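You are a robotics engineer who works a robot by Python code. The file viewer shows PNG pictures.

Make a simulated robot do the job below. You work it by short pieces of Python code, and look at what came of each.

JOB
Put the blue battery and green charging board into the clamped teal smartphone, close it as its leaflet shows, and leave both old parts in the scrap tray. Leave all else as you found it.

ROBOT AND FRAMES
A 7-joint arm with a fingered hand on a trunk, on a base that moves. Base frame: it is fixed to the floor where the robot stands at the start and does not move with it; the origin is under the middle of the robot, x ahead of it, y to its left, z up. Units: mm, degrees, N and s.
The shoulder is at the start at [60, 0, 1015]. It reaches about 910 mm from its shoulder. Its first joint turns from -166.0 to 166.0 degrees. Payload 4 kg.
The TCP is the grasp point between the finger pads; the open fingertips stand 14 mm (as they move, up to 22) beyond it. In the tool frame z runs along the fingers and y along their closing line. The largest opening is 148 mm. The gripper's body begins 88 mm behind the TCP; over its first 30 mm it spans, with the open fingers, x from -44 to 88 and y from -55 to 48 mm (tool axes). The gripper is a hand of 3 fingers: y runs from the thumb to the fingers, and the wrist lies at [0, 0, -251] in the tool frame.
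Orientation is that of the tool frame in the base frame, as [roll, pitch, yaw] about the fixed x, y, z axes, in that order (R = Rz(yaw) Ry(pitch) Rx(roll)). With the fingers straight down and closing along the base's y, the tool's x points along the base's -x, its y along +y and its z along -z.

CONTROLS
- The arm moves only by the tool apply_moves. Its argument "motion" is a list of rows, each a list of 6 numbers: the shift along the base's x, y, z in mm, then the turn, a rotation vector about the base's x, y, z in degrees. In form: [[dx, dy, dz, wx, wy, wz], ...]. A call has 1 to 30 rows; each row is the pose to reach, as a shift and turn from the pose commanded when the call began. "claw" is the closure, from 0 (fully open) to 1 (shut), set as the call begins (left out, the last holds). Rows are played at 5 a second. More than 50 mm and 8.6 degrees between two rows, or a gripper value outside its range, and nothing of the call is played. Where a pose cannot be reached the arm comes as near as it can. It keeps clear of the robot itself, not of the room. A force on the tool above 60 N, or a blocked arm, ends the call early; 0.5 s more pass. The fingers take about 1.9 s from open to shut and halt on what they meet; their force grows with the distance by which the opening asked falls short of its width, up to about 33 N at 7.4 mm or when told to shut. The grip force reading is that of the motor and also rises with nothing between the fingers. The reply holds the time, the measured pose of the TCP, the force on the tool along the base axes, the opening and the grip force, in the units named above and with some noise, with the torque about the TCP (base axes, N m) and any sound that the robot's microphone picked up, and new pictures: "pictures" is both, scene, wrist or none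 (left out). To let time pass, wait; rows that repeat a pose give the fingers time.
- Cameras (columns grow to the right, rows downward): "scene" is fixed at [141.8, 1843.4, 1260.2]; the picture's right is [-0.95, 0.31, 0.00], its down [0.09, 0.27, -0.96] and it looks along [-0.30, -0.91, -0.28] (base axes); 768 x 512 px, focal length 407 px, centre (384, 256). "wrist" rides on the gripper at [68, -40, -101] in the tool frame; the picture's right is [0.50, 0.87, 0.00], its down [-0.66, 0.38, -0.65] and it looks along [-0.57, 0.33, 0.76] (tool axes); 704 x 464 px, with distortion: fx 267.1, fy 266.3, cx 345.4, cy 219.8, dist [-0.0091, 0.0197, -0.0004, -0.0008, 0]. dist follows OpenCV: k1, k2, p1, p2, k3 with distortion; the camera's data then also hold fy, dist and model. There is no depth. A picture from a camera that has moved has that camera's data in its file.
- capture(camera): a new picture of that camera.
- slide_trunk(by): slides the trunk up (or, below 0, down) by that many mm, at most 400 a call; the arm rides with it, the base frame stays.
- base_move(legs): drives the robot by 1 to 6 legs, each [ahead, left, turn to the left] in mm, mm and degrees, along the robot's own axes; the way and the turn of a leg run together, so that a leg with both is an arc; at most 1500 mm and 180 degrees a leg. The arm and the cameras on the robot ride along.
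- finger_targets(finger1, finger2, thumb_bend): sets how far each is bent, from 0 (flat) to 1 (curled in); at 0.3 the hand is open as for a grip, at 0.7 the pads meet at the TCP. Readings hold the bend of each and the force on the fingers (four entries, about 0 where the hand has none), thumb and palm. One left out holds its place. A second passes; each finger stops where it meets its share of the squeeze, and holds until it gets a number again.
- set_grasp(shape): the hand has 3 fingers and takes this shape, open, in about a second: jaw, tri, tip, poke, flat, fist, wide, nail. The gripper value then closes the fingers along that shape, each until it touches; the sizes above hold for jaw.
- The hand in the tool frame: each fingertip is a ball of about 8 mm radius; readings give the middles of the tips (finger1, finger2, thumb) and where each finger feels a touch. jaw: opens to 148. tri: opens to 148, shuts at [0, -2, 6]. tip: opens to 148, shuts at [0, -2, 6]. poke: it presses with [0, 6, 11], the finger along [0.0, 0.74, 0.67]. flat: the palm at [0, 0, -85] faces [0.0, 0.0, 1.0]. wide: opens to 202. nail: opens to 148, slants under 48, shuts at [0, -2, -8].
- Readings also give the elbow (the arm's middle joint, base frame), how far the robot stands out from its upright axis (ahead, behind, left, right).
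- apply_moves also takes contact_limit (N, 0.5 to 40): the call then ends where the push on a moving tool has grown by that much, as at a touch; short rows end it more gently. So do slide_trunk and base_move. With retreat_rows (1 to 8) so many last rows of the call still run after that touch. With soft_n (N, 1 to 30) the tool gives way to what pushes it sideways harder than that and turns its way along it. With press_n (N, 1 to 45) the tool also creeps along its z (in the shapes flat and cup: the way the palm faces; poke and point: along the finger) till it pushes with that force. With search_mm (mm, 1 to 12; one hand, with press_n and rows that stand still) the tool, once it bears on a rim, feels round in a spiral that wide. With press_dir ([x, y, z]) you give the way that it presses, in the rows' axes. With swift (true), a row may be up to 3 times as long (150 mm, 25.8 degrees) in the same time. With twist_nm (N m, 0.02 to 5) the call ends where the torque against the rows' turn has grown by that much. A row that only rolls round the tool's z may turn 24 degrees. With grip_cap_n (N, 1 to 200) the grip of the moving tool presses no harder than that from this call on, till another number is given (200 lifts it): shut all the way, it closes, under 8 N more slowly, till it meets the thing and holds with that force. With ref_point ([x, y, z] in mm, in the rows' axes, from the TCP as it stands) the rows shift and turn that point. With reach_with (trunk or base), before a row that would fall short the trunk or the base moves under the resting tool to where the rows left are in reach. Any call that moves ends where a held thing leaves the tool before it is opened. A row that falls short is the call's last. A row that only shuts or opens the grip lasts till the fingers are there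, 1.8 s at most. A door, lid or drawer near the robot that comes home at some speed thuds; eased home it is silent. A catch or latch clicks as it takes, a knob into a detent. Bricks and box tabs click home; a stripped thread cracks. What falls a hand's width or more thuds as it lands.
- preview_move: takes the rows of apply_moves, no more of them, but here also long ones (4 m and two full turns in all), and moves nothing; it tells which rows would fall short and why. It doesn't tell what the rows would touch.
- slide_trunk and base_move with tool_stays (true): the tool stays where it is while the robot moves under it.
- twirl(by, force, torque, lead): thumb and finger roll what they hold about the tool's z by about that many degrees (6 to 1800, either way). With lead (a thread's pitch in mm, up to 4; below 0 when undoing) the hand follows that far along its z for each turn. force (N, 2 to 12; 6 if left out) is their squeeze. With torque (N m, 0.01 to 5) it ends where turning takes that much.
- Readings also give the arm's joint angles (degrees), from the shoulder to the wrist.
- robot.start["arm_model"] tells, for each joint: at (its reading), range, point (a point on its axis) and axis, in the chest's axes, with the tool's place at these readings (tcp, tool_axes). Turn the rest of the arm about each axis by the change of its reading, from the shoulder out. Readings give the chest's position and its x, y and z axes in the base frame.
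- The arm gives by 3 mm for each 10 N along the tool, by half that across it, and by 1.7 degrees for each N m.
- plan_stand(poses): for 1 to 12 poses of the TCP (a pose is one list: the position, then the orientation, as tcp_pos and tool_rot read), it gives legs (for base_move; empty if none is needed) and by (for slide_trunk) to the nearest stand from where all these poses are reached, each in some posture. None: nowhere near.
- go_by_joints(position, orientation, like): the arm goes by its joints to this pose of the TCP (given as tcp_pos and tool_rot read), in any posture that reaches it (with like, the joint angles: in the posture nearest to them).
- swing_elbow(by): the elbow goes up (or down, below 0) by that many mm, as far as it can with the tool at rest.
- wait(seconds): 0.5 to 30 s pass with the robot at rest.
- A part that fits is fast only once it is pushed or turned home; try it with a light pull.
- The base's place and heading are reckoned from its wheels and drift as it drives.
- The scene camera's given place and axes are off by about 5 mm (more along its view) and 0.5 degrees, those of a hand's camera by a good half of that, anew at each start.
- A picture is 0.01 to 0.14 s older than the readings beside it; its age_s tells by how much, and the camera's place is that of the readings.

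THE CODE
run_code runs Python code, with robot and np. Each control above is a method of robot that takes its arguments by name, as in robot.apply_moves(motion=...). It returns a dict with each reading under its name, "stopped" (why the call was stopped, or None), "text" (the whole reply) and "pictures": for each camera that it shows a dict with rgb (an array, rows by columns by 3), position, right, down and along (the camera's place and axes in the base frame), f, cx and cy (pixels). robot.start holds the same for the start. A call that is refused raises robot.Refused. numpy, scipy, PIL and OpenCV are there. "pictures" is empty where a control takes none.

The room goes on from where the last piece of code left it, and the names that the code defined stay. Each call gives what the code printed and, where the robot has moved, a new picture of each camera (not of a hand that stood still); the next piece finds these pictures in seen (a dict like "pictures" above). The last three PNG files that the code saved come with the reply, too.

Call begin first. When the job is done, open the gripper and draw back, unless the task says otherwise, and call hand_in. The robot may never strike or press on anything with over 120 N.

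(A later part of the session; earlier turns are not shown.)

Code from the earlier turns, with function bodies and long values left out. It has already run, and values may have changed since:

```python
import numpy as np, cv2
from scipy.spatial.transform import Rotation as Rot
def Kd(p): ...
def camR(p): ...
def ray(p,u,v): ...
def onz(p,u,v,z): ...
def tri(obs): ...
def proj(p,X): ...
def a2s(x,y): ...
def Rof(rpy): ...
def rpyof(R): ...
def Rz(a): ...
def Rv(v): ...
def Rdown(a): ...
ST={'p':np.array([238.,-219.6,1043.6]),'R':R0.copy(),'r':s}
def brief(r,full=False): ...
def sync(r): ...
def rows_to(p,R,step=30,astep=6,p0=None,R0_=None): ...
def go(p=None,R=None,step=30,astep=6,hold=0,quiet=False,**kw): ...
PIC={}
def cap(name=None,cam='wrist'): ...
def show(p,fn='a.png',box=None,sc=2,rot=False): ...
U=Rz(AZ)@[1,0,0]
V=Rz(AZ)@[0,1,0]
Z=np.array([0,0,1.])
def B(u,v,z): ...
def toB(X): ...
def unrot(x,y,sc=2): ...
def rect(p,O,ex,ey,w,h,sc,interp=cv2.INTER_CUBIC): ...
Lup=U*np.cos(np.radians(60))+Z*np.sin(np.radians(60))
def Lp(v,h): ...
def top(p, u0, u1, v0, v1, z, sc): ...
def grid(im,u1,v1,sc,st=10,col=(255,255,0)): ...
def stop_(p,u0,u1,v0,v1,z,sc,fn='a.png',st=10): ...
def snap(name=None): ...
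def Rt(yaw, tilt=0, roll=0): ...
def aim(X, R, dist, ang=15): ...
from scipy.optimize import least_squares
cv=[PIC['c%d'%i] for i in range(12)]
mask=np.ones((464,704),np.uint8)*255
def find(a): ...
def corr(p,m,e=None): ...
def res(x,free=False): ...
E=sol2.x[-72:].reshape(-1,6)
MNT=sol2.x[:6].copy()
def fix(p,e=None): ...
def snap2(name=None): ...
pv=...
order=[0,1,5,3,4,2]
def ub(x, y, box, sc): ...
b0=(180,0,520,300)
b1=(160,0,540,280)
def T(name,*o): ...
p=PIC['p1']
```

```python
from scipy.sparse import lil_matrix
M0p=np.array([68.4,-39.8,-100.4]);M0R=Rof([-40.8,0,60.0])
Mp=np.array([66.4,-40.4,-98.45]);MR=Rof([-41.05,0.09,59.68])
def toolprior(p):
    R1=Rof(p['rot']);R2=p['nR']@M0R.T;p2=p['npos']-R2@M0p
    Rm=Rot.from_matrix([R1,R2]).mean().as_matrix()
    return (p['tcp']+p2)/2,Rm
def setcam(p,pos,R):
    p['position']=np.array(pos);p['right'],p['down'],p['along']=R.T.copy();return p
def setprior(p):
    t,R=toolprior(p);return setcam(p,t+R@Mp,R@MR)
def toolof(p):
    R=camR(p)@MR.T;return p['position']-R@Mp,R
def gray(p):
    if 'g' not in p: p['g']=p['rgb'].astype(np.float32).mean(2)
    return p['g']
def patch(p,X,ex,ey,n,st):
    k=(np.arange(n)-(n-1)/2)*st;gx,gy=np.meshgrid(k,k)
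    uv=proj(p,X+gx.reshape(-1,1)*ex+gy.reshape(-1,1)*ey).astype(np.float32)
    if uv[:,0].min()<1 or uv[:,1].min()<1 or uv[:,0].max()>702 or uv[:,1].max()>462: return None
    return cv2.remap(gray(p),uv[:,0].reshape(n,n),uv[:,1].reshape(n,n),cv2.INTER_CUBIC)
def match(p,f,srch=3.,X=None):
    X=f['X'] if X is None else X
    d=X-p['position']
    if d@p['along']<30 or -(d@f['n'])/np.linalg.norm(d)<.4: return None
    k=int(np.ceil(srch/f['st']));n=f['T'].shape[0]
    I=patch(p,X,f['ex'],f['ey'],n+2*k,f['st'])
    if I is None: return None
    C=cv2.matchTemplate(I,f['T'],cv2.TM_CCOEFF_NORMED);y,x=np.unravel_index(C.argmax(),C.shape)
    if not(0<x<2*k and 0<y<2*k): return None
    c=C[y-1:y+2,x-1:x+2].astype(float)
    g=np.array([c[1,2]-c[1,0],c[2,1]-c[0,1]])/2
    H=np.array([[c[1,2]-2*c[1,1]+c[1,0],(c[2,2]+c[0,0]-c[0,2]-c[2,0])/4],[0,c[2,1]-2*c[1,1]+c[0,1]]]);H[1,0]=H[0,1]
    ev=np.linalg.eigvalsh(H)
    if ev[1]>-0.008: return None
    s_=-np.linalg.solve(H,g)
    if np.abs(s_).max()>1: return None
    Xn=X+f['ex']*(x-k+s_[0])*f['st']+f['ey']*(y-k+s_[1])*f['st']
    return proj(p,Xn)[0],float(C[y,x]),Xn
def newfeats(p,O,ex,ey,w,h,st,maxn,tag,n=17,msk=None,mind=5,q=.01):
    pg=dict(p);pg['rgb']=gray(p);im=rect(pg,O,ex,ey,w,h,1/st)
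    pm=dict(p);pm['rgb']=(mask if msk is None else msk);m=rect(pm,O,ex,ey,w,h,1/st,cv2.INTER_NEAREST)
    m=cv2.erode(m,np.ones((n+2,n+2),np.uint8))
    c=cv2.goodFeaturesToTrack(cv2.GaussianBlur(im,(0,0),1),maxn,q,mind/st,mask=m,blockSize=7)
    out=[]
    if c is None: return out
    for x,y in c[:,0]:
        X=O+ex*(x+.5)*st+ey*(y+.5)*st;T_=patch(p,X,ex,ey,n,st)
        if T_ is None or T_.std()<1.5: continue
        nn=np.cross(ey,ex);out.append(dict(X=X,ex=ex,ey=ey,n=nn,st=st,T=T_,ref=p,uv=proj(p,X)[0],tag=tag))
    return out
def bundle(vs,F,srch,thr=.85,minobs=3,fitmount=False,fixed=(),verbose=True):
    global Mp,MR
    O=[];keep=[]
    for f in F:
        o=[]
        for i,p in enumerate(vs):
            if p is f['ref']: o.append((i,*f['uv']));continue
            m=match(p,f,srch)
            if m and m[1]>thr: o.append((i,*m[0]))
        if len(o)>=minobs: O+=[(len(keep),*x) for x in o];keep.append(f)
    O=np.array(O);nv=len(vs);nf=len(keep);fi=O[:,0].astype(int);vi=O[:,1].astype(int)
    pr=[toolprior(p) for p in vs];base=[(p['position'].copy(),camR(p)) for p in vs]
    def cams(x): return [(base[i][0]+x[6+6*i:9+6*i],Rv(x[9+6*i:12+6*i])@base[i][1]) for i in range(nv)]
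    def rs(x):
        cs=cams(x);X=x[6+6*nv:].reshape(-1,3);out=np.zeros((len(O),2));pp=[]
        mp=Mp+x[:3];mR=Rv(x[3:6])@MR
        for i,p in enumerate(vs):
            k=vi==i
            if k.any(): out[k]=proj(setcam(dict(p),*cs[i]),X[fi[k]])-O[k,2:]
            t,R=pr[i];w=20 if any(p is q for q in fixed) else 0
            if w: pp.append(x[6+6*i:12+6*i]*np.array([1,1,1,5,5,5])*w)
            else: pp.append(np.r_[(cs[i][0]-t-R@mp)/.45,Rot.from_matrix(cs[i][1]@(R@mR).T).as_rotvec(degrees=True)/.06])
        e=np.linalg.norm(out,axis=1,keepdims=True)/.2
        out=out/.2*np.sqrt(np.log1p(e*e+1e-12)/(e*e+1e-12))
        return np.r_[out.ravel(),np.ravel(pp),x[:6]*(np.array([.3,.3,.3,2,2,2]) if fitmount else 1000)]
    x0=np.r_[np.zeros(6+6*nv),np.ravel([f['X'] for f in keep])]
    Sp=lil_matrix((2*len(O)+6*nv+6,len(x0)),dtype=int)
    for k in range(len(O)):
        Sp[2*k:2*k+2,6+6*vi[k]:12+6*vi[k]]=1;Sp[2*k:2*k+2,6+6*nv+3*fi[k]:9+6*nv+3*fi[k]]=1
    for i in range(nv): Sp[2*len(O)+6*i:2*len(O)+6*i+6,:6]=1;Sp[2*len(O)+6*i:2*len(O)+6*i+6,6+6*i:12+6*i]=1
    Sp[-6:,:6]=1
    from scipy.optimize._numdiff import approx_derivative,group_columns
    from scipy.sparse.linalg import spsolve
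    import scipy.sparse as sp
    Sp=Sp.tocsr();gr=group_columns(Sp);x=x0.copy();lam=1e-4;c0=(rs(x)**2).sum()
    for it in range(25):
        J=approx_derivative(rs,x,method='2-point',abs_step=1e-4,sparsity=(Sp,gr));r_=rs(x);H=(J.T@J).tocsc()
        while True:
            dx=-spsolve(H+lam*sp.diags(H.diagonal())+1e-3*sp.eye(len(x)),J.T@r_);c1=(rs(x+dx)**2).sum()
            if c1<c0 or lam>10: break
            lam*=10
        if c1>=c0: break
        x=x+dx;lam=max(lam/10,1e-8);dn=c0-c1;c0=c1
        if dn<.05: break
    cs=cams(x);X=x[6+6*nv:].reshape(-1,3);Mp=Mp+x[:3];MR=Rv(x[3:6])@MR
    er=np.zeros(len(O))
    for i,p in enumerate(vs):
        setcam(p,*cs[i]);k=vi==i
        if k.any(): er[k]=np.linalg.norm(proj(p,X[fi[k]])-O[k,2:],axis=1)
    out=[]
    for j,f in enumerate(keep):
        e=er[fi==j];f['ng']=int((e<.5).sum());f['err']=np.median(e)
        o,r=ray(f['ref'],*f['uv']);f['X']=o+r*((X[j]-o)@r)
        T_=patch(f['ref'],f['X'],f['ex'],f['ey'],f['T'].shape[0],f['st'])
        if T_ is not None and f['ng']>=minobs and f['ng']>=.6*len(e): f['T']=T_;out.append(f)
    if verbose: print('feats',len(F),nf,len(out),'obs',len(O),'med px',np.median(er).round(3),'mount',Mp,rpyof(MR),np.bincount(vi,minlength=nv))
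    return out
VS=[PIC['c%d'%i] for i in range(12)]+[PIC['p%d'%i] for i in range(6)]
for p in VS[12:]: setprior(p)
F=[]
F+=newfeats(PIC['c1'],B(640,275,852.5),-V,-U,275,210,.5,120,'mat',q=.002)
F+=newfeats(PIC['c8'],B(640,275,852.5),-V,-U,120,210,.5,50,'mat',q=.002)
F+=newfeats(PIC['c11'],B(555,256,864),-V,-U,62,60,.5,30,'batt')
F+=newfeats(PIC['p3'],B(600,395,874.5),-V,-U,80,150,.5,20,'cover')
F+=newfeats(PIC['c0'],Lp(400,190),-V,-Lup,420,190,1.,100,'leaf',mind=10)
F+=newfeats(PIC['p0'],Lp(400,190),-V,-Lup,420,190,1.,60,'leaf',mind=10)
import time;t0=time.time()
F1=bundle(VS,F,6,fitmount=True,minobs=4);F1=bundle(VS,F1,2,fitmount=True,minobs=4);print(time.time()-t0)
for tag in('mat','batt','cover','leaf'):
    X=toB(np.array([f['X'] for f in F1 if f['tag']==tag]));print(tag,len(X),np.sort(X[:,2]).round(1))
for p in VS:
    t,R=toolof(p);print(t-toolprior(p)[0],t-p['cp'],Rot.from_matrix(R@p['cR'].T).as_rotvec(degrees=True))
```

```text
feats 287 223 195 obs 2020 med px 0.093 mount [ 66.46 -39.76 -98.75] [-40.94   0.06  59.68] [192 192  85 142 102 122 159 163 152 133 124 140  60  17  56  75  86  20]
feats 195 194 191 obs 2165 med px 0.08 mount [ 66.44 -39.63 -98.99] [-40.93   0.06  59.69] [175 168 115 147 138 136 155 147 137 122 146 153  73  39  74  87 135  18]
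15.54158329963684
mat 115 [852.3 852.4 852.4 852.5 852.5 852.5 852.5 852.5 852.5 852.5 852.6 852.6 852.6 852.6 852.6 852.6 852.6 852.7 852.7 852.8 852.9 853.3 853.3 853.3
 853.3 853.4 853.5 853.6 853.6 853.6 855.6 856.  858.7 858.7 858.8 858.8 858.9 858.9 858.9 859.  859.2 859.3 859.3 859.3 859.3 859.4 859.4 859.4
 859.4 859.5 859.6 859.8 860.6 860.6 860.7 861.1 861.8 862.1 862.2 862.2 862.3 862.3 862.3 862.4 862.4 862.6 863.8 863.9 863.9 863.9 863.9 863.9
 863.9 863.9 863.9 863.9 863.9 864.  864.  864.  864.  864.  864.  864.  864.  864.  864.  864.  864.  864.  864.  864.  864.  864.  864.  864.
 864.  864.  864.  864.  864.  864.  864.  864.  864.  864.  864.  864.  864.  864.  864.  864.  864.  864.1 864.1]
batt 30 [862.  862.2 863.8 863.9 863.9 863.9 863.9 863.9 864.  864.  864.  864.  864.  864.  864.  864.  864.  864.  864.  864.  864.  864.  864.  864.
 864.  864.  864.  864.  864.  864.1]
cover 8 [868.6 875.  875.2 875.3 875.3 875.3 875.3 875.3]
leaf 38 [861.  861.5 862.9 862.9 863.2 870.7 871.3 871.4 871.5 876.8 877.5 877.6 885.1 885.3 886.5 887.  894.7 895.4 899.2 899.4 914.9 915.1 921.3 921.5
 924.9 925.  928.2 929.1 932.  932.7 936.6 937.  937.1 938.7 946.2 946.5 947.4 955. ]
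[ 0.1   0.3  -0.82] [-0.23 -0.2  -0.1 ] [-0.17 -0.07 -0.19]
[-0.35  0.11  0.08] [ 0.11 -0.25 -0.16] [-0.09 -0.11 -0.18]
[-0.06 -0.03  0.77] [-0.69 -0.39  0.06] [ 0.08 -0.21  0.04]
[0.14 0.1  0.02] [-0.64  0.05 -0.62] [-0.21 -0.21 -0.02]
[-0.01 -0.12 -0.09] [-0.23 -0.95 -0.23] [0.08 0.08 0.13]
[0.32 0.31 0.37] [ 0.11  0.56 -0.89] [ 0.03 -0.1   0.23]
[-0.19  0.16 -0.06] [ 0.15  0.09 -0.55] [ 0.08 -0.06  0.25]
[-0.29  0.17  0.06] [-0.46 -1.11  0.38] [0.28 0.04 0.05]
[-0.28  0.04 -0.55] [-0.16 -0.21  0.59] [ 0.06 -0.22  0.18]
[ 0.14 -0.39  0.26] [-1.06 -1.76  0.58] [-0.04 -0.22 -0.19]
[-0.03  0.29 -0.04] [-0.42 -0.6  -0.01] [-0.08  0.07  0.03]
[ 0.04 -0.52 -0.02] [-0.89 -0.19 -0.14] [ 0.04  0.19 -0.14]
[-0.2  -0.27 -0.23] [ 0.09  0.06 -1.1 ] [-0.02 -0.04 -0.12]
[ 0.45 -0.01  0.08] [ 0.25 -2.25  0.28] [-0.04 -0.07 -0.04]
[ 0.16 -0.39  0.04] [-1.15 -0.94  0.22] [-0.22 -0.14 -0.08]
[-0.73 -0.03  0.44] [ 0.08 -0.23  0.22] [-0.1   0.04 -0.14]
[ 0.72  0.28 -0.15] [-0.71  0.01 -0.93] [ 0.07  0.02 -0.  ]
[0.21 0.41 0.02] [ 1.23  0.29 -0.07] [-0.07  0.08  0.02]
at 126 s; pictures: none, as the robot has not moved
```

```python
MAP=list(F1)
def locate(p,F=None,srch=3.,thr=.85,verbose=True,prior=1.):
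    F=MAP if F is None else F
    setprior(p);b=(p['position'].copy(),camR(p));x=np.zeros(6);e=np.array([]);
    for it,sr in enumerate((srch,1.5)):
        X=[];uv=[]
        for f in F:
            m=match(p,f,sr*max(1,f['st']/.5*.7))
            if m and m[1]>thr: X.append(f['X']);uv.append(m[0])
        if len(X)<3: break
        X=np.array(X);uv=np.array(uv)
        def rs(x):
            o=(proj(setcam(dict(p),b[0]+x[:3],Rv(x[3:])@b[1]),X)-uv)/.2
            e=np.linalg.norm(o,axis=1,keepdims=True)+1e-9
            return np.r_[(o*np.sqrt(np.log1p(e*e))/e).ravel(),x[:3]/.45*prior,x[3:]/.06*prior]
        x=least_squares(rs,x,diff_step=None,x_scale=[1,1,1,.2,.2,.2]).x
        setcam(p,b[0]+x[:3],Rv(x[3:])@b[1]);e=np.linalg.norm(proj(p,X)-uv,axis=1)
    t,R=toolof(p);p['t']=t;p['R']=R;p['nin']=int((e<.5).sum())
    if verbose: print('loc n',len(e),p['nin'],'med',np.median(e).round(2) if len(e) else None,'dx',x,'tool',toB(t),'-cmd',toB(t-p['cp']),toB(Rot.from_matrix(R@p['cR'].T).as_rotvec(degrees=True)))
    return p
def look(name=None,**kw):
    return locate(snap2(name),**kw)
def edge(p,A,Bb,srch=2.,n=None,st=.1,chan=None,sign=0,ret=False):
    # offset (mm, to the left of A->B, in the horizontal plane) of the strongest edge; line fit
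    A=np.array(A,float);Bb=np.array(Bb,float);L=np.linalg.norm(Bb-A);d=(Bb-A)/L;nn=np.cross(Z,d);nn/=np.linalg.norm(nn)
    n=n or max(4,int(L/1.));ts=np.linspace(0,L,n);os_=np.arange(-srch,srch+1e-6,st)
    X=A+ts[:,None,None]*d+os_[None,:,None]*nn
    uv=proj(p,X.reshape(-1,3)).astype(np.float32).reshape(n,-1,2)
    I=cv2.remap(p['rgb'].astype(np.float32),uv[...,0],uv[...,1],cv2.INTER_CUBIC)
    I=cv2.GaussianBlur(I,(0,0),sigmaX=.2/st,sigmaY=1.)
    if chan is not None: G=np.gradient(I@np.array(chan,np.float32),axis=1);G=G*sign if sign else np.abs(G)
    else: G=np.linalg.norm(np.gradient(I,axis=1),axis=2)
    o=[]
    for g in G:
        k=g.argmax();lo=k;hi=k
        while lo>0 and g[lo-1]>.6*g[k]: lo-=1
        while hi<len(g)-1 and g[hi+1]>.6*g[k]: hi+=1
        w=g[lo:hi+1]-.6*g[k];o.append((os_[lo:hi+1]*w).sum()/(w.sum()+1e-9))
    o=np.array(o);c=least_squares(lambda c:c[0]+c[1]*(ts-L/2)-o,[np.median(o),0],loss='cauchy',f_scale=.1).x
    P0=A+nn*(c[0]-c[1]*L/2);P1=Bb+nn*(c[0]+c[1]*L/2);sd=np.median(np.abs(c[0]+c[1]*(ts-L/2)-o))
    return toB(P0),toB(P1),round(float(sd),2)
teal=[-1,.5,.5]
p=PIC['p3']
print(edge(p,B(455,391.5,871),B(585,392,871),chan=teal),edge(p,B(455,315.5,871),B(585,316,871),chan=teal))
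p=PIC['p1'];print('skirt bottom R',[edge(p,B(455,316-(z-869)*1.5,z),B(585,316.5-(z-869)*1.5,z),4,chan=teal) for z in (868,869,870)])
p=PIC['p2'];print('skirt bottom L',[edge(p,B(455,391.5,z),B(585,392,z),3,chan=teal) for z in (868,869,870)])
for k in ('p3','p4','p5','p0'):
    p=PIC[k];print(k,'far jaw',edge(p,B(612,334,868.6),B(612,375,868.6)),edge(p,B(602,331,868.6),B(610,331,868.6)),edge(p,B(602,379,868.6),B(610,379,868.6)))
```

```text
(array([455.  , 392.25, 871.  ]), array([585.  , 393.14, 871.  ]), 0.04) (array([455.  , 315.61, 871.  ]), array([585. , 316.6, 871. ]), 0.06)
skirt bottom R [(array([455.  , 317.32, 868.  ]), array([585.  , 318.51, 868.  ]), 0.04), (array([455.  , 315.86, 869.  ]), array([585.  , 317.05, 869.  ]), 0.04), (array([455. , 314.4, 870. ]), array([585. , 315.6, 870. ]), 0.04)]
skirt bottom L [(array([455.  , 391.18, 868.  ]), array([585.  , 392.26, 868.  ]), 0.05), (array([455. , 391.7, 869. ]), array([585.  , 392.78, 869.  ]), 0.05), (array([455.  , 392.23, 870.  ]), array([584.99, 393.3 , 870.  ]), 0.05)]
p3 far jaw (array([613.01, 334.  , 868.6 ]), array([612.57, 375.  , 868.6 ]), 0.02) (array([602.  , 330.57, 868.6 ]), array([610.  , 330.87, 868.6 ]), 0.02) (array([602.  , 379.43, 868.6 ]), array([610.  , 379.14, 868.6 ]), 0.03)
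p4 far jaw (array([612.96, 334.  , 868.6 ]), array([612.62, 375.  , 868.6 ]), 0.03) (array([602.  , 330.82, 868.6 ]), array([610. , 330.8, 868.6]), 0.02) (array([602.  , 379.15, 868.6 ]), array([610.  , 379.19, 868.6 ]), 0.0)
p5 far jaw (array([613.07, 334.  , 868.6 ]), array([612.74, 375.  , 868.6 ]), 0.03) (array([602.  , 330.91, 868.6 ]), array([610.  , 330.82, 868.6 ]), 0.02) (array([602.  , 379.06, 868.6 ]), array([610. , 379.3, 868.6]), 0.02)
p0 far jaw (array([613.15, 334.  , 868.6 ]), array([613.23, 375.  , 868.6 ]), 0.06) (array([602.  , 331.34, 868.6 ]), array([610.  , 331.04, 868.6 ]), 0.01) (array([602.  , 377.37, 868.6 ]), array([610.  , 379.89, 868.6 ]), 0.23)
at 126 s; pictures: none, as the robot has not moved
```

```python
PH=0.47;pu=Rz(PH)@U;pv_=Rz(PH)@V;PO=B(518.5,354.35,0)
def Pf(a,b,z): return PO+a*pu+b*pv_+Z*z
def toP(X): X=np.array(X,float);d=X-PO;return np.stack([d@pu,d@pv_,X[...,2]],-1)
def Rp(yaw,tilt=0,roll=0): return Rt(yaw+PH,tilt,roll)
def force(t=0.5):
    r=robot.wait(seconds=t);ST['r']=r;return np.array(r['mean force']),r
def extra(r):
    base={'stopped','text','pictures','time_s','tcp_pos','tool_rot','contact_force','mean force','wrist_torque','finger_gap','grip_force','shape','bend','finger forces','fingertips','joint angles','elbow','trunk travel left (down, up)','robot x, y, heading','stands out','chest position','chest axes',"joints allow a turn about the tool's z of"}
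    return {k:v for k,v in r.items() if k not in base}
go(Pf(0,0,930),Rp(30),claw=.75)
go(Pf(0,0,894),hold=3,step=10)
look('z0')
for z in np.arange(892,886,-.5):
    go(Pf(0,0,z),quiet=True,hold=1);f,r=force()
    print(z,f,r['tcp_pos'][2],r['finger forces'],np.array(r['fingertips'])[:,2],extra(r))
    if f[2]>5: break
look('z1');print(ST['r']['text'])
go(Pf(0,0,900))
```

```text
t 127.8 tcp [605.1, 166.6, 931.5] [-179.9, -0.1, 161.3] F [0.0, -0.1, 0.2] gap 57.3 gf 0.0 stop None
t 129.4 tcp [606.7, 164.5, 894.5] [-179.7, -0.1, 161.1] F [1.0, -0.1, 0.2] gap 37.6 gf 0.1 stop None
loc n 51 45 med 0.11 dx [-0.08  0.93 -0.22  0.07  0.04  0.04] tool [518.71 353.99 894.38] -cmd [ 0.21 -0.36  0.38] [-0.19  0.07 -0.29]
892.0 [-0.11 -0.1  -0.42] 892.1 [0.1, 0.1, 0.1, 0.0, 0.0, 0.0] [4.8 5.2 5.9] {}
891.5 [ 0.31 -0.05  0.6 ] 891.8 [0.1, 0.0, 0.0, 0.0, 0.9, 0.0] [4.8 5.2 5.9] {'touch': [None, None, [0.3, -28.3, 15.1]]}
891.0 [0.04 0.16 0.6 ] 891.0 [0.1, 0.0, 0.1, 0.1, 0.6, 0.0] [4.8 5.2 5.5] {'touch': [None, None, [0.4, -28.7, 15.3]]}
890.5 [-0.04  0.25  1.04] 891.4 [0.1, 0.0, 0.0, 0.1, 1.9, 0.0] [4.8 5.2 5.9] {'touch': [None, None, [0.0, -28.8, 15.6]]}
890.0 [0.49 0.5  3.29] 892.5 [1.1, 2.1, 0.0, 0.0, 0.0, 0.0] [6.3 5.9 5.9] {'touch': [[20.9, 13.4, 14.8], [-21.7, 11.1, 15.4], None]}
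889.5 [-0.34 -0.03  3.98] 891.4 [0.6, 3.1, 0.1, 0.0, 0.0, 0.0] [5.7 5.2 5.9] {'touch': [[22.5, 11.4, 14.7], [-21.8, 12.5, 14.3], None]}
889.0 [-0.6  -0.55  5.47] 891.4 [3.7, 1.9, 0.1, 0.0, 0.0, 0.0] [6.6 5.2 5.9] {'touch': [[24.0, 12.3, 14.9], [-22.2, 13.0, 15.2], None]}
loc n 51 47 med 0.1 dx [-0.13 -0.15 -0.08 -0.    0.01 -0.05] tool [517.51 354.39 891.36] -cmd [-0.99  0.04  2.36] [-0.02  0.21 -0.26]
time_s: 137.8
tcp_pos: [605.5, 166.7, 891.3]
tool_rot: [-179.9, -0.2, 161.2]
contact_force: [-1.2, 1.6, 5.9]
mean force: [-0.54, 0.17, 5.73]
wrist_torque: [0.05, 0.09, -0.01]
finger_gap: 38.7
grip_force: 0.0
shape: jaw
bend: [0.6, 0.59, 0.6]
finger forces: [4.7, 0.7, 0.0, 0.0, 0.1, 0.1]
fingertips: [[22.3, 13.1, 6.6], [-25.3, 14.3, 6.3], [0.1, -26.5, 5.9]]
touch: [[22.1, 13.4, 15.1], [-23.2, 14.6, 15.4], -]
joint angles: [-28.6, 44.9, -20.7, 69.3, 15.7, 68.6, -63.5]
elbow: [296.3, 115.4, 1228.4]
trunk travel left (down, up): [-450.0, 140.0]
robot x, y, heading: [-1.4, 0.5, -0.0]
stands out: [673.0, 285.0, 329.0, 261.0]
chest position: [0.4, 0.4, 1013.3]
chest axes: [[1.0, 0.0, 0.0003], [0.0, 1.0, -0.0001], [-0.0003, 0.0001, 1.0]]
t 138.5 tcp [605.1, 166.1, 900.6] [-179.9, -0.1, 161.2] F [0.8, 0.3, 0.8] gap 38.3 gf 0.1 stop None
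at 139 s; pictures: scene, wrist
```

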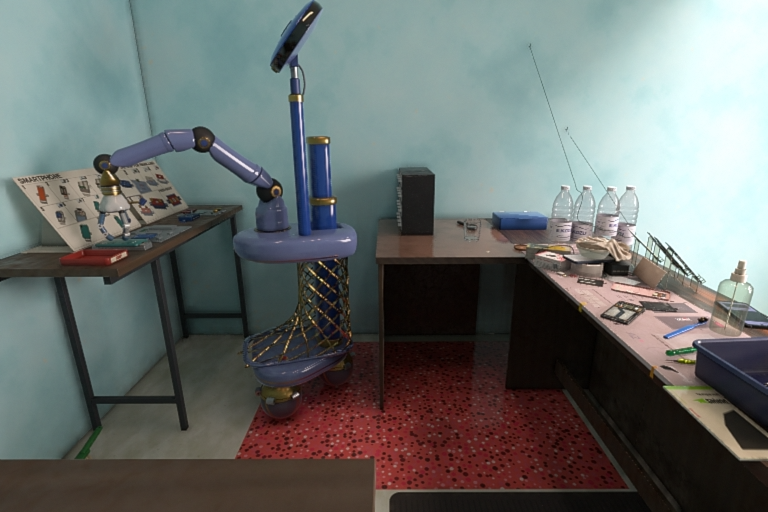

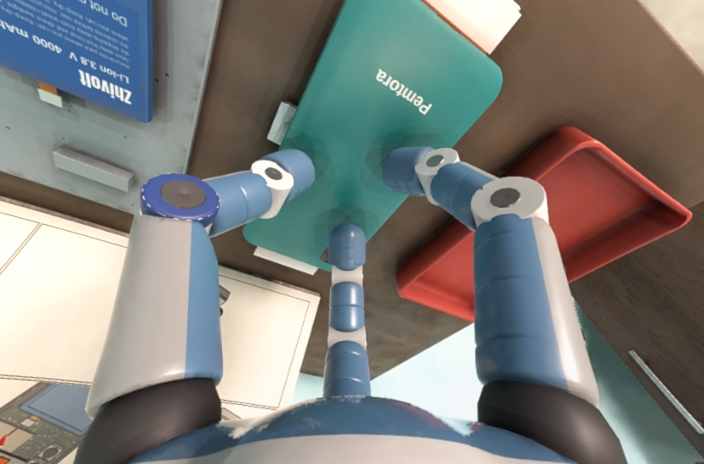

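```python
ZO=0.7
def rep(r=None):
    r=ST['r'] if r is None else r
    print(' F',r.get('mean force',r['contact_force']),'T',r['wrist_torque'],'gap',r['finger_gap'],'gf',r['grip_force'],'ff',r['finger forces'],'tips',r['fingertips'],extra(r))
def grip(c,cap=None,n=4,**kw):
    if cap: kw['grip_cap_n']=cap
    r=robot.apply_moves(motion=[[0]*6]*n,claw=c,**kw);ST['r']=r
    if r['stopped']: print('STOP',r['stopped'])
    rep(r);return r
go(Pf(0,15.4,905));grip(.1)
go(Pf(0,15.4,878),contact_limit=3,hold=2)
look('g0')
grip(1,6,n=12)
look('g1');rep()
show(PIC['g1'],'a.png',sc=2,rot=True)
```

```text
t 139.1 tcp [609.3, 181.2, 906.5] [-179.8, -0.2, 161.2] F [0.2, 0.4, 0.4] gap 38.6 gf 0.0 stop None
 F [0.05, 0.12, -0.14] T [0.01, 0.0, -0.03] gap 133.4 gf 0.1 ff [0.1, 0.1, 0.0, 0.0, 0.0, 0.0] tips [[64.5, 37.0, 6.3], [-63.8, 36.8, 5.8], [-0.4, -74.1, 6.1]] {}
t 143.0 tcp [611.2, 181.1, 879.8] [-179.8, -0.2, 161.2] F [-0.2, -0.4, -0.8] gap 133.4 gf 0.1 stop None
loc n 17 16 med 0.08 dx [-0.18  0.27  0.22  0.02  0.03 -0.01] tool [518.25 370.42 879.4 ] -cmd [-0.13  0.67  1.4 ] [-0.16  0.03 -0.28]
 F [0.78, 0.62, -0.12] T [0.03, 0.0, 0.06] gap 91.1 gf 5.7 ff [3.6, 5.5, 0.0, 0.1, 7.9, 0.0] tips [[45.2, 26.3, 5.3], [-41.4, 27.2, 5.9], [-0.4, -60.1, 5.6]] {'touch': [[44.9, 20.2, 5.8], [-41.8, 22.7, 6.3], [-0.2, -53.7, 4.2]]}
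loc n 13 12 med 0.08 dx [-0.19  0.29  0.12  0.02  0.01 -0.01] tool [518.41 370.78 879.08] -cmd [0.03 1.03 1.08] [-0.15 -0.04 -0.17]
 F [1.57, 0.79, -0.25] T [-0.01, -0.04, 0.1] gap 91.5 gf 6.4 ff [3.5, 5.8, 0.0, 0.0, 8.2, 0.0] tips [[45.2, 26.3, 5.3], [-43.2, 27.4, 5.9], [-0.4, -60.1, 5.6]] {'touch': [[45.0, 21.2, 6.1], [-42.7, 21.5, 5.8], [-0.2, -53.4, 4.7]]}
at 148 s; pictures: scene, wrist, a.png
```

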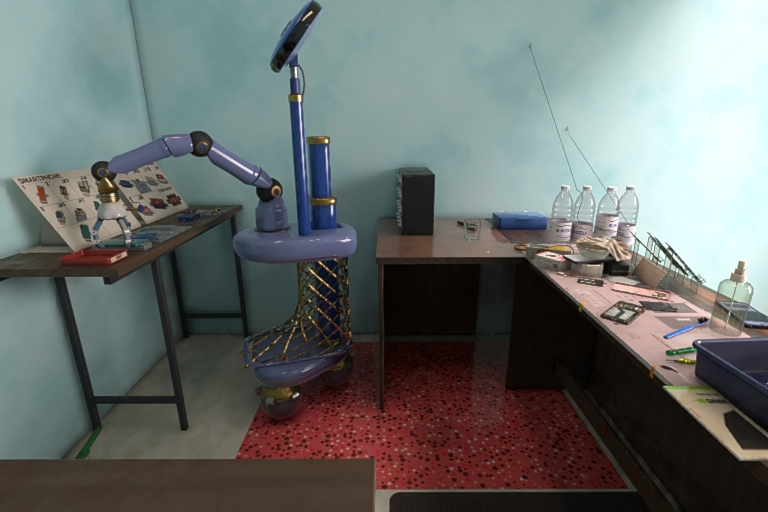

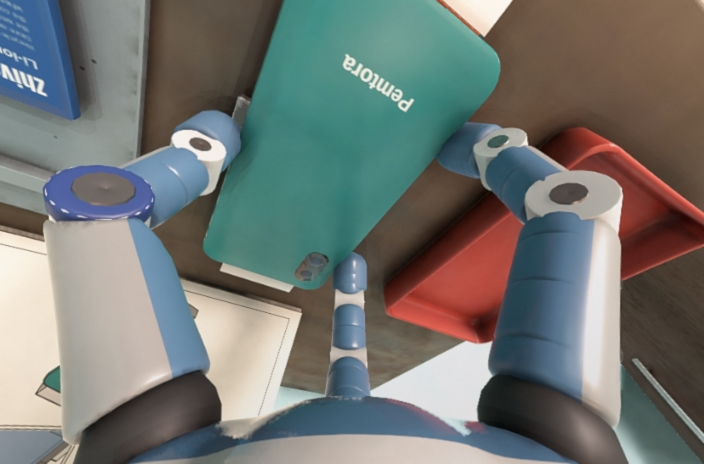

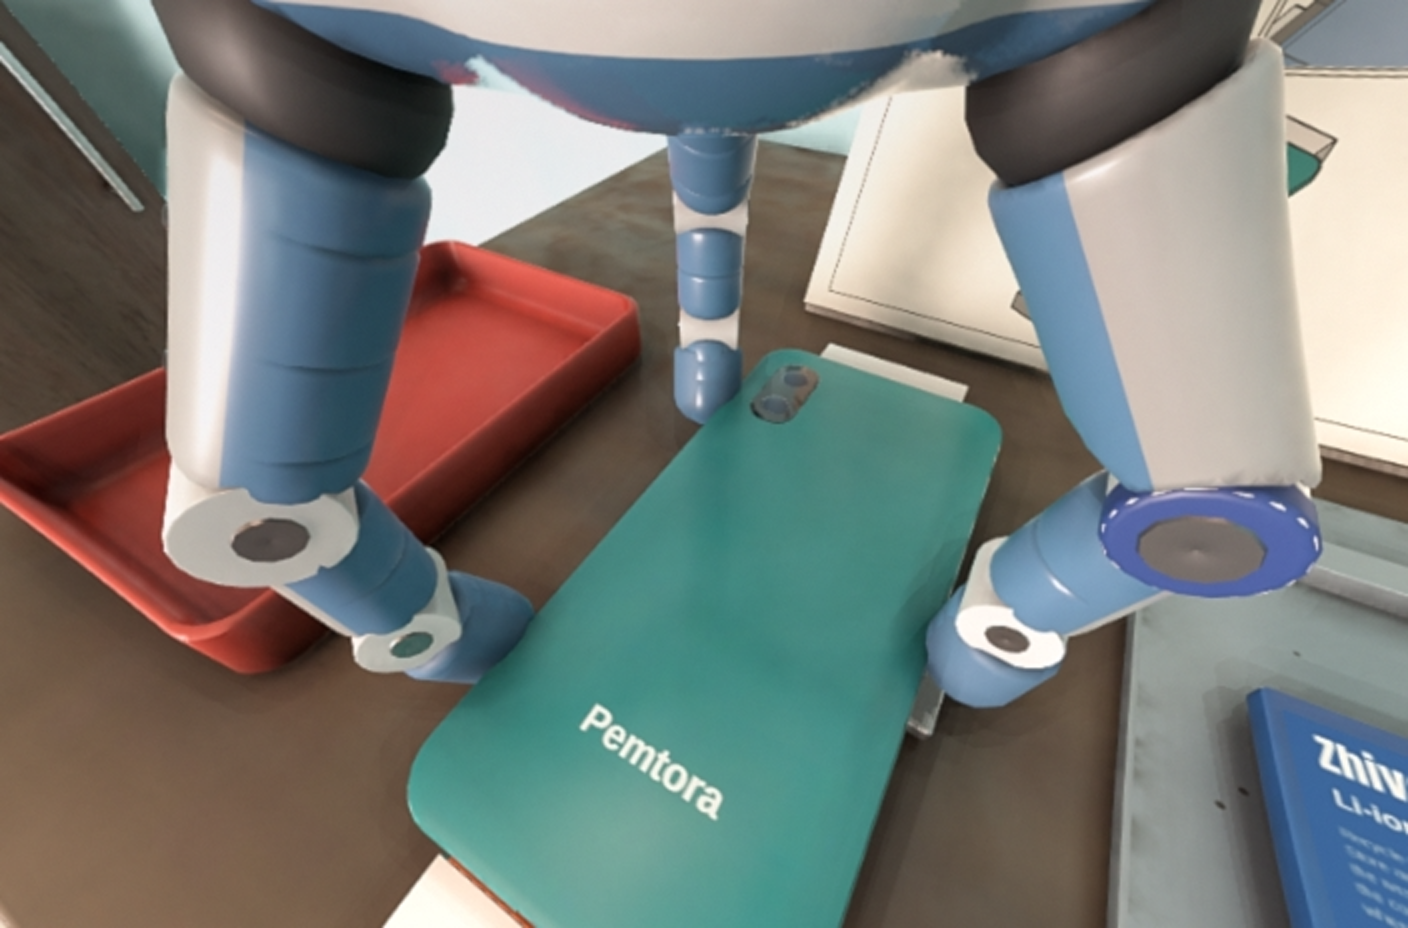

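```python
grip(.2)
go(Pf(0,15,876),hold=2)
grip(1,20,n=10)
look('g2');rep()
z0=ST['p'][2]
for dz in np.arange(1,13,1.):
    r=go(Pf(0,15,z0+dz),quiet=True,hold=2)
    print(dz,r['tcp_pos'][2],end='');rep(r)
    if r['stopped'] or r['contact_force'][2]<-30: break
look('g3');show(PIC['g3'],'a.png',sc=2,rot=True)
```

```text
F [0.28, 0.44, -0.08] T [0.02, 0.0, -0.01] gap 115.3 gf 0.1 ff [0.0, 0.0, 0.0, 0.0, 0.0, 0.0] tips [[57.7, 33.7, 5.6], [-58.5, 34.5, 6.0], [0.5, -66.7, 6.0]] {}
t 151.1 tcp [610.9, 181.0, 877.6] [-179.9, 0.0, 161.4] F [0.0, 0.3, -0.2] gap 115.3 gf 0.1 stop None
 F [1.47, 2.6, -0.01] T [0.05, 0.0, 0.02] gap 79.5 gf 20.1 ff [15.9, 18.3, 0.1, 0.0, 27.6, 0.1] tips [[31.8, 24.6, 4.5], [-29.0, 25.3, 4.4], [0.6, -58.7, 6.3]] {'touch': [[30.6, 19.8, 5.5], [-29.3, 19.2, 4.8], [-0.3, -55.9, 4.3]]}
loc n 8 7 med 0.07 dx [ 0.22  0.44  0.24  0.   -0.01  0.  ] tool [518.55 372.42 876.88] -cmd [0.18 3.07 0.88] [ 0.12 -0.04  0.02]
 F [3.04, 6.28, 0.26] T [0.05, -0.05, 0.07] gap 79.5 gf 19.7 ff [15.8, 18.3, 0.0, 0.1, 27.7, 0.1] tips [[31.8, 24.6, 4.5], [-29.0, 25.3, 4.4], [0.6, -58.7, 6.3]] {'touch': [[30.9, 19.9, 5.0], [-29.2, 19.8, 5.3], [0.3, -55.8, 4.4]]}
1.0 877.3 F [2.7, 6.6, -0.07] T [0.07, -0.03, 0.02] gap 79.5 gf 20.0 ff [16.2, 18.3, 0.1, 0.0, 27.3, 0.0] tips [[31.8, 24.6, 4.5], [-29.0, 25.3, 4.4], [0.6, -58.7, 6.3]] {'touch': [[30.7, 20.5, 5.5], [-29.0, 20.5, 5.3], [0.2, -55.6, 3.7]]}
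2.0 877.6 F [3.18, 6.89, -1.25] T [0.04, -0.06, 0.05] gap 79.5 gf 20.1 ff [16.1, 18.2, 0.1, 0.0, 26.6, 0.0] tips [[31.8, 24.6, 4.5], [-29.0, 25.3, 4.4], [0.6, -58.7, 6.3]] {'touch': [[31.2, 19.7, 5.4], [-29.4, 19.3, 4.7], [0.0, -56.1, 5.2]]}
3.0 877.6 F [3.39, 6.83, -1.66] T [0.09, -0.02, 0.01] gap 79.5 gf 20.3 ff [16.3, 17.9, 0.1, 0.0, 26.5, 0.0] tips [[32.3, 25.0, 5.5], [-29.0, 25.3, 4.4], [0.6, -58.7, 6.3]] {'touch': [[31.6, 20.6, 4.7], [-27.9, 19.7, 5.4], [0.1, -56.2, 4.7]]}
4.0 877.8 F [3.31, 6.27, -3.87] T [0.07, -0.07, 0.01] gap 79.5 gf 19.8 ff [16.1, 17.7, 0.1, 0.0, 26.7, 0.0] tips [[32.3, 25.0, 5.5], [-29.0, 25.3, 4.4], [0.6, -58.7, 6.3]] {'touch': [[31.9, 20.0, 4.8], [-27.9, 19.9, 4.8], [0.5, -55.9, 4.5]]}
5.0 878.1 F [3.58, 7.17, -6.25] T [0.14, -0.04, 0.04] gap 79.5 gf 20.0 ff [15.9, 17.6, 0.0, 0.0, 26.3, 0.2] tips [[32.3, 25.0, 5.5], [-29.0, 25.3, 4.4], [0.6, -58.7, 6.3]] {'touch': [[32.0, 19.8, 4.9], [-29.2, 19.8, 5.0], [0.1, -55.6, 3.8]]}
6.0 878.2 F [3.64, 6.96, -6.65] T [0.09, -0.1, 0.0] gap 79.5 gf 19.7 ff [16.0, 17.7, 0.0, 0.0, 26.1, 0.0] tips [[32.3, 25.0, 5.5], [-29.0, 25.3, 4.4], [0.6, -58.7, 6.3]] {'touch': [[31.9, 20.6, 5.0], [-29.2, 19.6, 5.5], [-0.2, -56.1, 4.6]]}
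7.0 878.3 F [2.91, 6.51, -8.35] T [0.13, -0.11, 0.02] gap 79.5 gf 20.1 ff [15.8, 17.6, 0.0, 0.0, 26.2, 0.0] tips [[32.3, 25.0, 5.5], [-29.0, 25.3, 4.4], [0.6, -58.7, 6.3]] {'touch': [[32.4, 19.2, 5.2], [-28.6, 20.1, 4.2], [0.3, -56.3, 3.8]]}
8.0 883.3 F [2.79, 5.14, -6.6] T [0.07, -0.02, -0.02] gap 79.4 gf 19.4 ff [15.5, 17.0, 0.1, 0.0, 28.4, 0.1] tips [[32.6, 24.0, 5.3], [-29.0, 24.3, 5.1], [-0.3, -60.3, 5.2]] {'touch': [[32.1, 19.3, 5.8], [-29.3, 19.1, 6.0], [0.7, -56.9, 4.3]], 'heard': 'pop'}
9.0 883.8 F [2.68, 4.48, -2.37] T [0.03, -0.01, -0.07] gap 79.4 gf 19.6 ff [15.7, 17.3, 0.0, 0.0, 28.1, 0.0] tips [[32.6, 24.0, 5.3], [-29.0, 24.3, 5.1], [-0.3, -60.3, 5.2]] {'touch': [[32.6, 18.6, 7.5], [-29.5, 19.6, 6.2], [0.0, -56.9, 4.1]]}
10.0 885.7 F [1.54, 3.52, -1.85] T [0.03, -0.06, 0.04] gap 79.3 gf 20.5 ff [15.2, 16.7, 0.0, 0.0, 28.4, 0.1] tips [[32.6, 24.0, 5.3], [-29.0, 24.3, 5.1], [-0.3, -60.3, 5.2]] {'touch': [[32.4, 19.3, 5.2], [-28.4, 18.8, 5.7], [-0.4, -57.4, 4.9]]}
11.0 887.0 F [1.5, 3.4, -2.0] T [0.02, -0.04, -0.01] gap 79.3 gf 19.6 ff [15.1, 16.8, 0.1, 0.1, 28.5, 0.0] tips [[32.6, 24.0, 5.3], [-29.0, 24.3, 5.1], [-0.3, -60.3, 5.2]] {'touch': [[32.5, 19.5, 6.1], [-28.3, 18.9, 6.1], [-0.3, -56.5, 4.3]]}
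12.0 887.3 F [0.14, 3.14, -1.47] T [-0.02, -0.08, -0.13] gap 79.3 gf 20.0 ff [15.5, 16.5, 0.1, 0.0, 28.8, 0.0] tips [[32.6, 24.0, 5.3], [-29.0, 24.3, 5.1], [-0.3, -60.3, 5.2]] {'touch': [[32.7, 18.8, 7.4], [-29.5, 18.9, 4.7], [0.7, -57.0, 4.2]]}
loc n 23 21 med 0.13 dx [ 0.66  0.6   0.07  0.02 -0.04  0.01] tool [517.93 369.91 887.21] -cmd [-0.44  0.56 -0.79] [-0.15  0.03 -0.23]
at 165 s; pictures: scene, wrist, a.png
```

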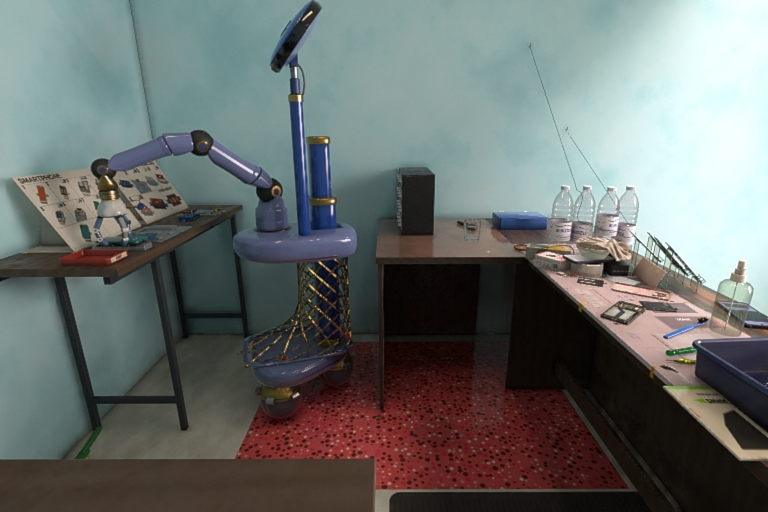

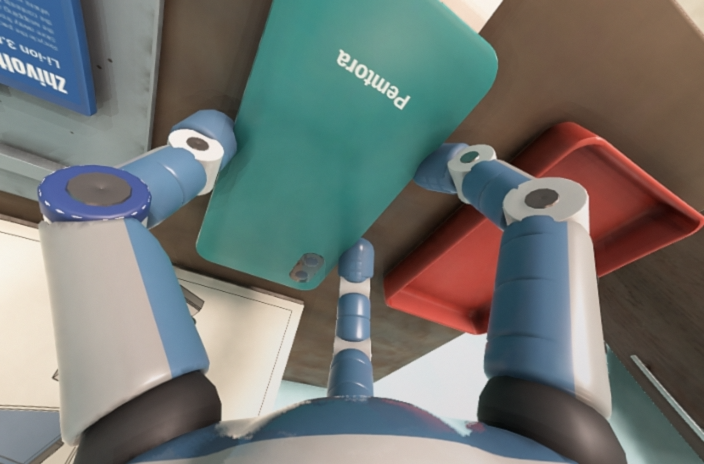

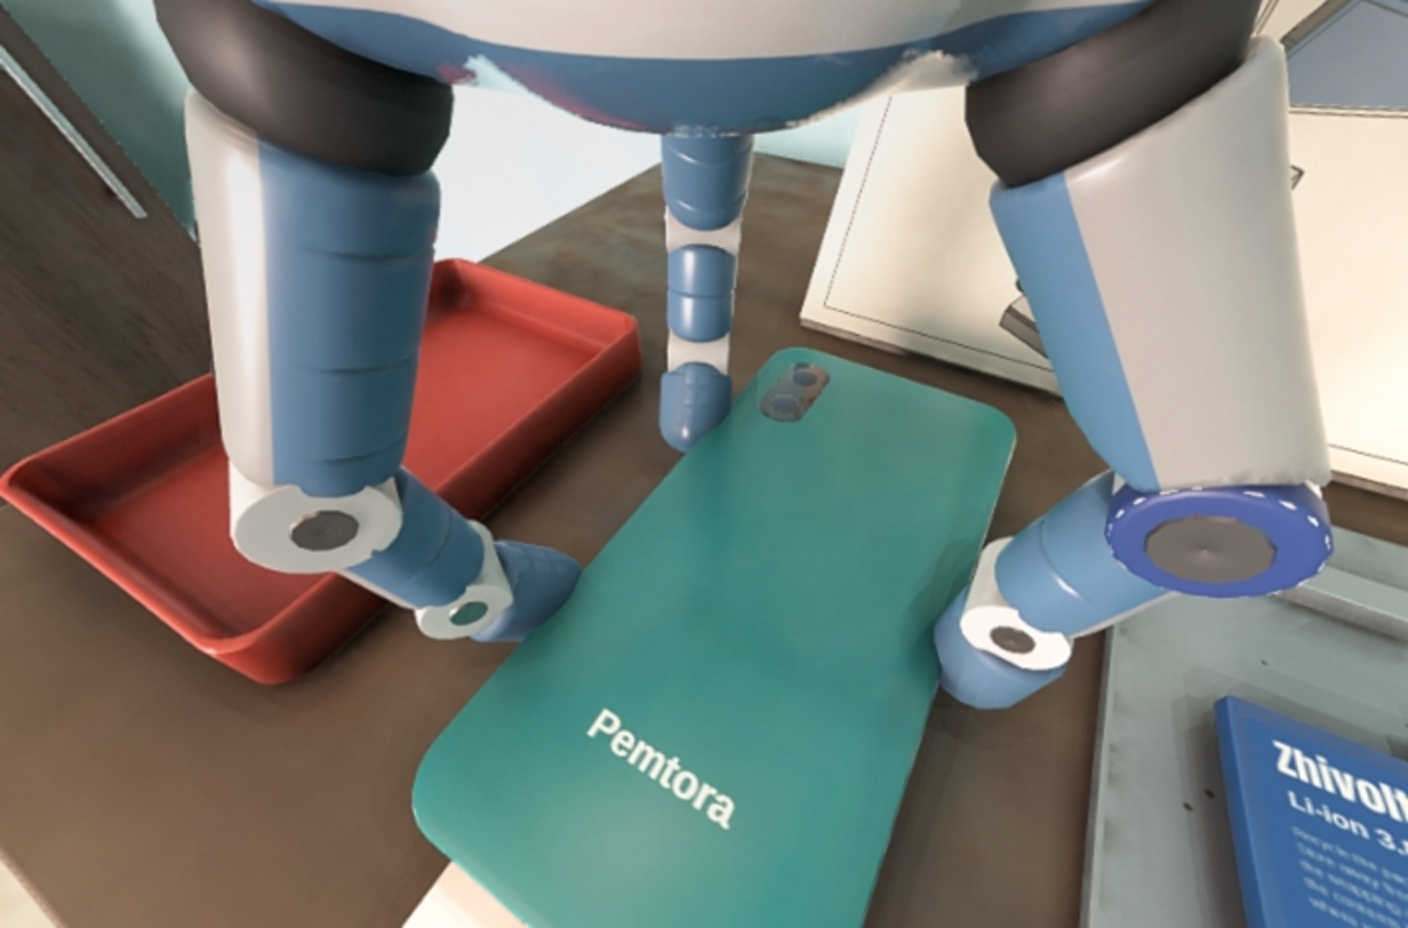

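```python
for z in (890,892,895,899,905):
    r=go(Pf(0,15.5,z),quiet=True,hold=2)
    print(z,r['tcp_pos'][2],end='');rep(r)
    if r['stopped'] or r['contact_force'][2]<-8: break
look('g4');show(PIC['g4'],'a.png',sc=2,rot=True)
show(cap(cam='scene'),'b.png',box=(60,190,200,280),sc=8)
```

```text
890 889.8 F [-0.08, 0.43, 0.3] T [-0.01, 0.0, -0.01] gap 79.1 gf 20.0 ff [14.1, 15.9, 0.0, 0.0, 30.0, 0.1] tips [[32.0, 22.4, 4.7], [-29.0, 22.9, 4.3], [-0.2, -61.2, 5.0]] {'touch': [[32.0, 18.2, 4.9], [-29.3, 17.6, 5.0], [0.4, -57.1, 4.0]]}
t 166.8 tcp [610.6, 180.7, 892.4] [-179.9, -0.1, 161.3] F [0.0, 1.3, 0.2] gap 20.6 gf 20.2 stop stopped in row 3: the held thing left the tool; the commanded pose is now the measured one
time_s: 166.8
tcp_pos: [610.6, 180.7, 892.4]
tool_rot: [-179.9, -0.1, 161.3]
contact_force: [0.0, 1.3, 0.2]
mean force: [0.24, -0.09, 0.36]
wrist_torque: [0.01, 0.0, 0.0]
finger_gap: 20.6
grip_force: 20.2
shape: jaw
bend: [0.73, 0.74, 0.65]
finger forces: [0.0, 0.0, 0.1, 0.1, 0.1, 0.0]
fingertips: [[6.9, 2.4, -1.7], [-4.8, -0.2, -3.2], [0.5, -11.8, -1.0]]
joint angles: [-29.8, 46.9, -21.5, 65.8, 16.4, 70.2, -62.3]
elbow: [296.7, 119.5, 1220.3]
joints allow a turn about the tool's z of: [250.0, -130.0]
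trunk travel left (down, up): [-450.0, 140.0]
robot x, y, heading: [-1.4, 0.5, -0.0]
stands out: [668.0, 285.0, 329.0, 261.0]
chest position: [-0.7, 0.8, 1014.0]
chest axes: [[1.0, 0.0, -0.0001], [0.0, 1.0, -0.0001], [0.0001, 0.0001, 1.0]]
stopped in row 3: the held thing left the tool; the commanded pose is now the measured one
892 892.4 F [0.24, -0.09, 0.36] T [0.01, 0.0, 0.0] gap 20.6 gf 20.2 ff [0.0, 0.0, 0.1, 0.1, 0.1, 0.0] tips [[6.9, 2.4, -1.7], [-4.8, -0.2, -3.2], [0.5, -11.8, -1.0]] {'stopped in row 3': 'the held thing left the tool; the commanded pose is now the measured one'}
loc n 29 29 med 0.11 dx [-0.14  0.11  0.15 -0.02  0.02  0.02] tool [518.01 369.97 893.83] -cmd [-0.49  0.33  1.43] [-0.02 -0.13  0.05]
at 167 s; pictures: scene, wrist, a.png, b.png
```

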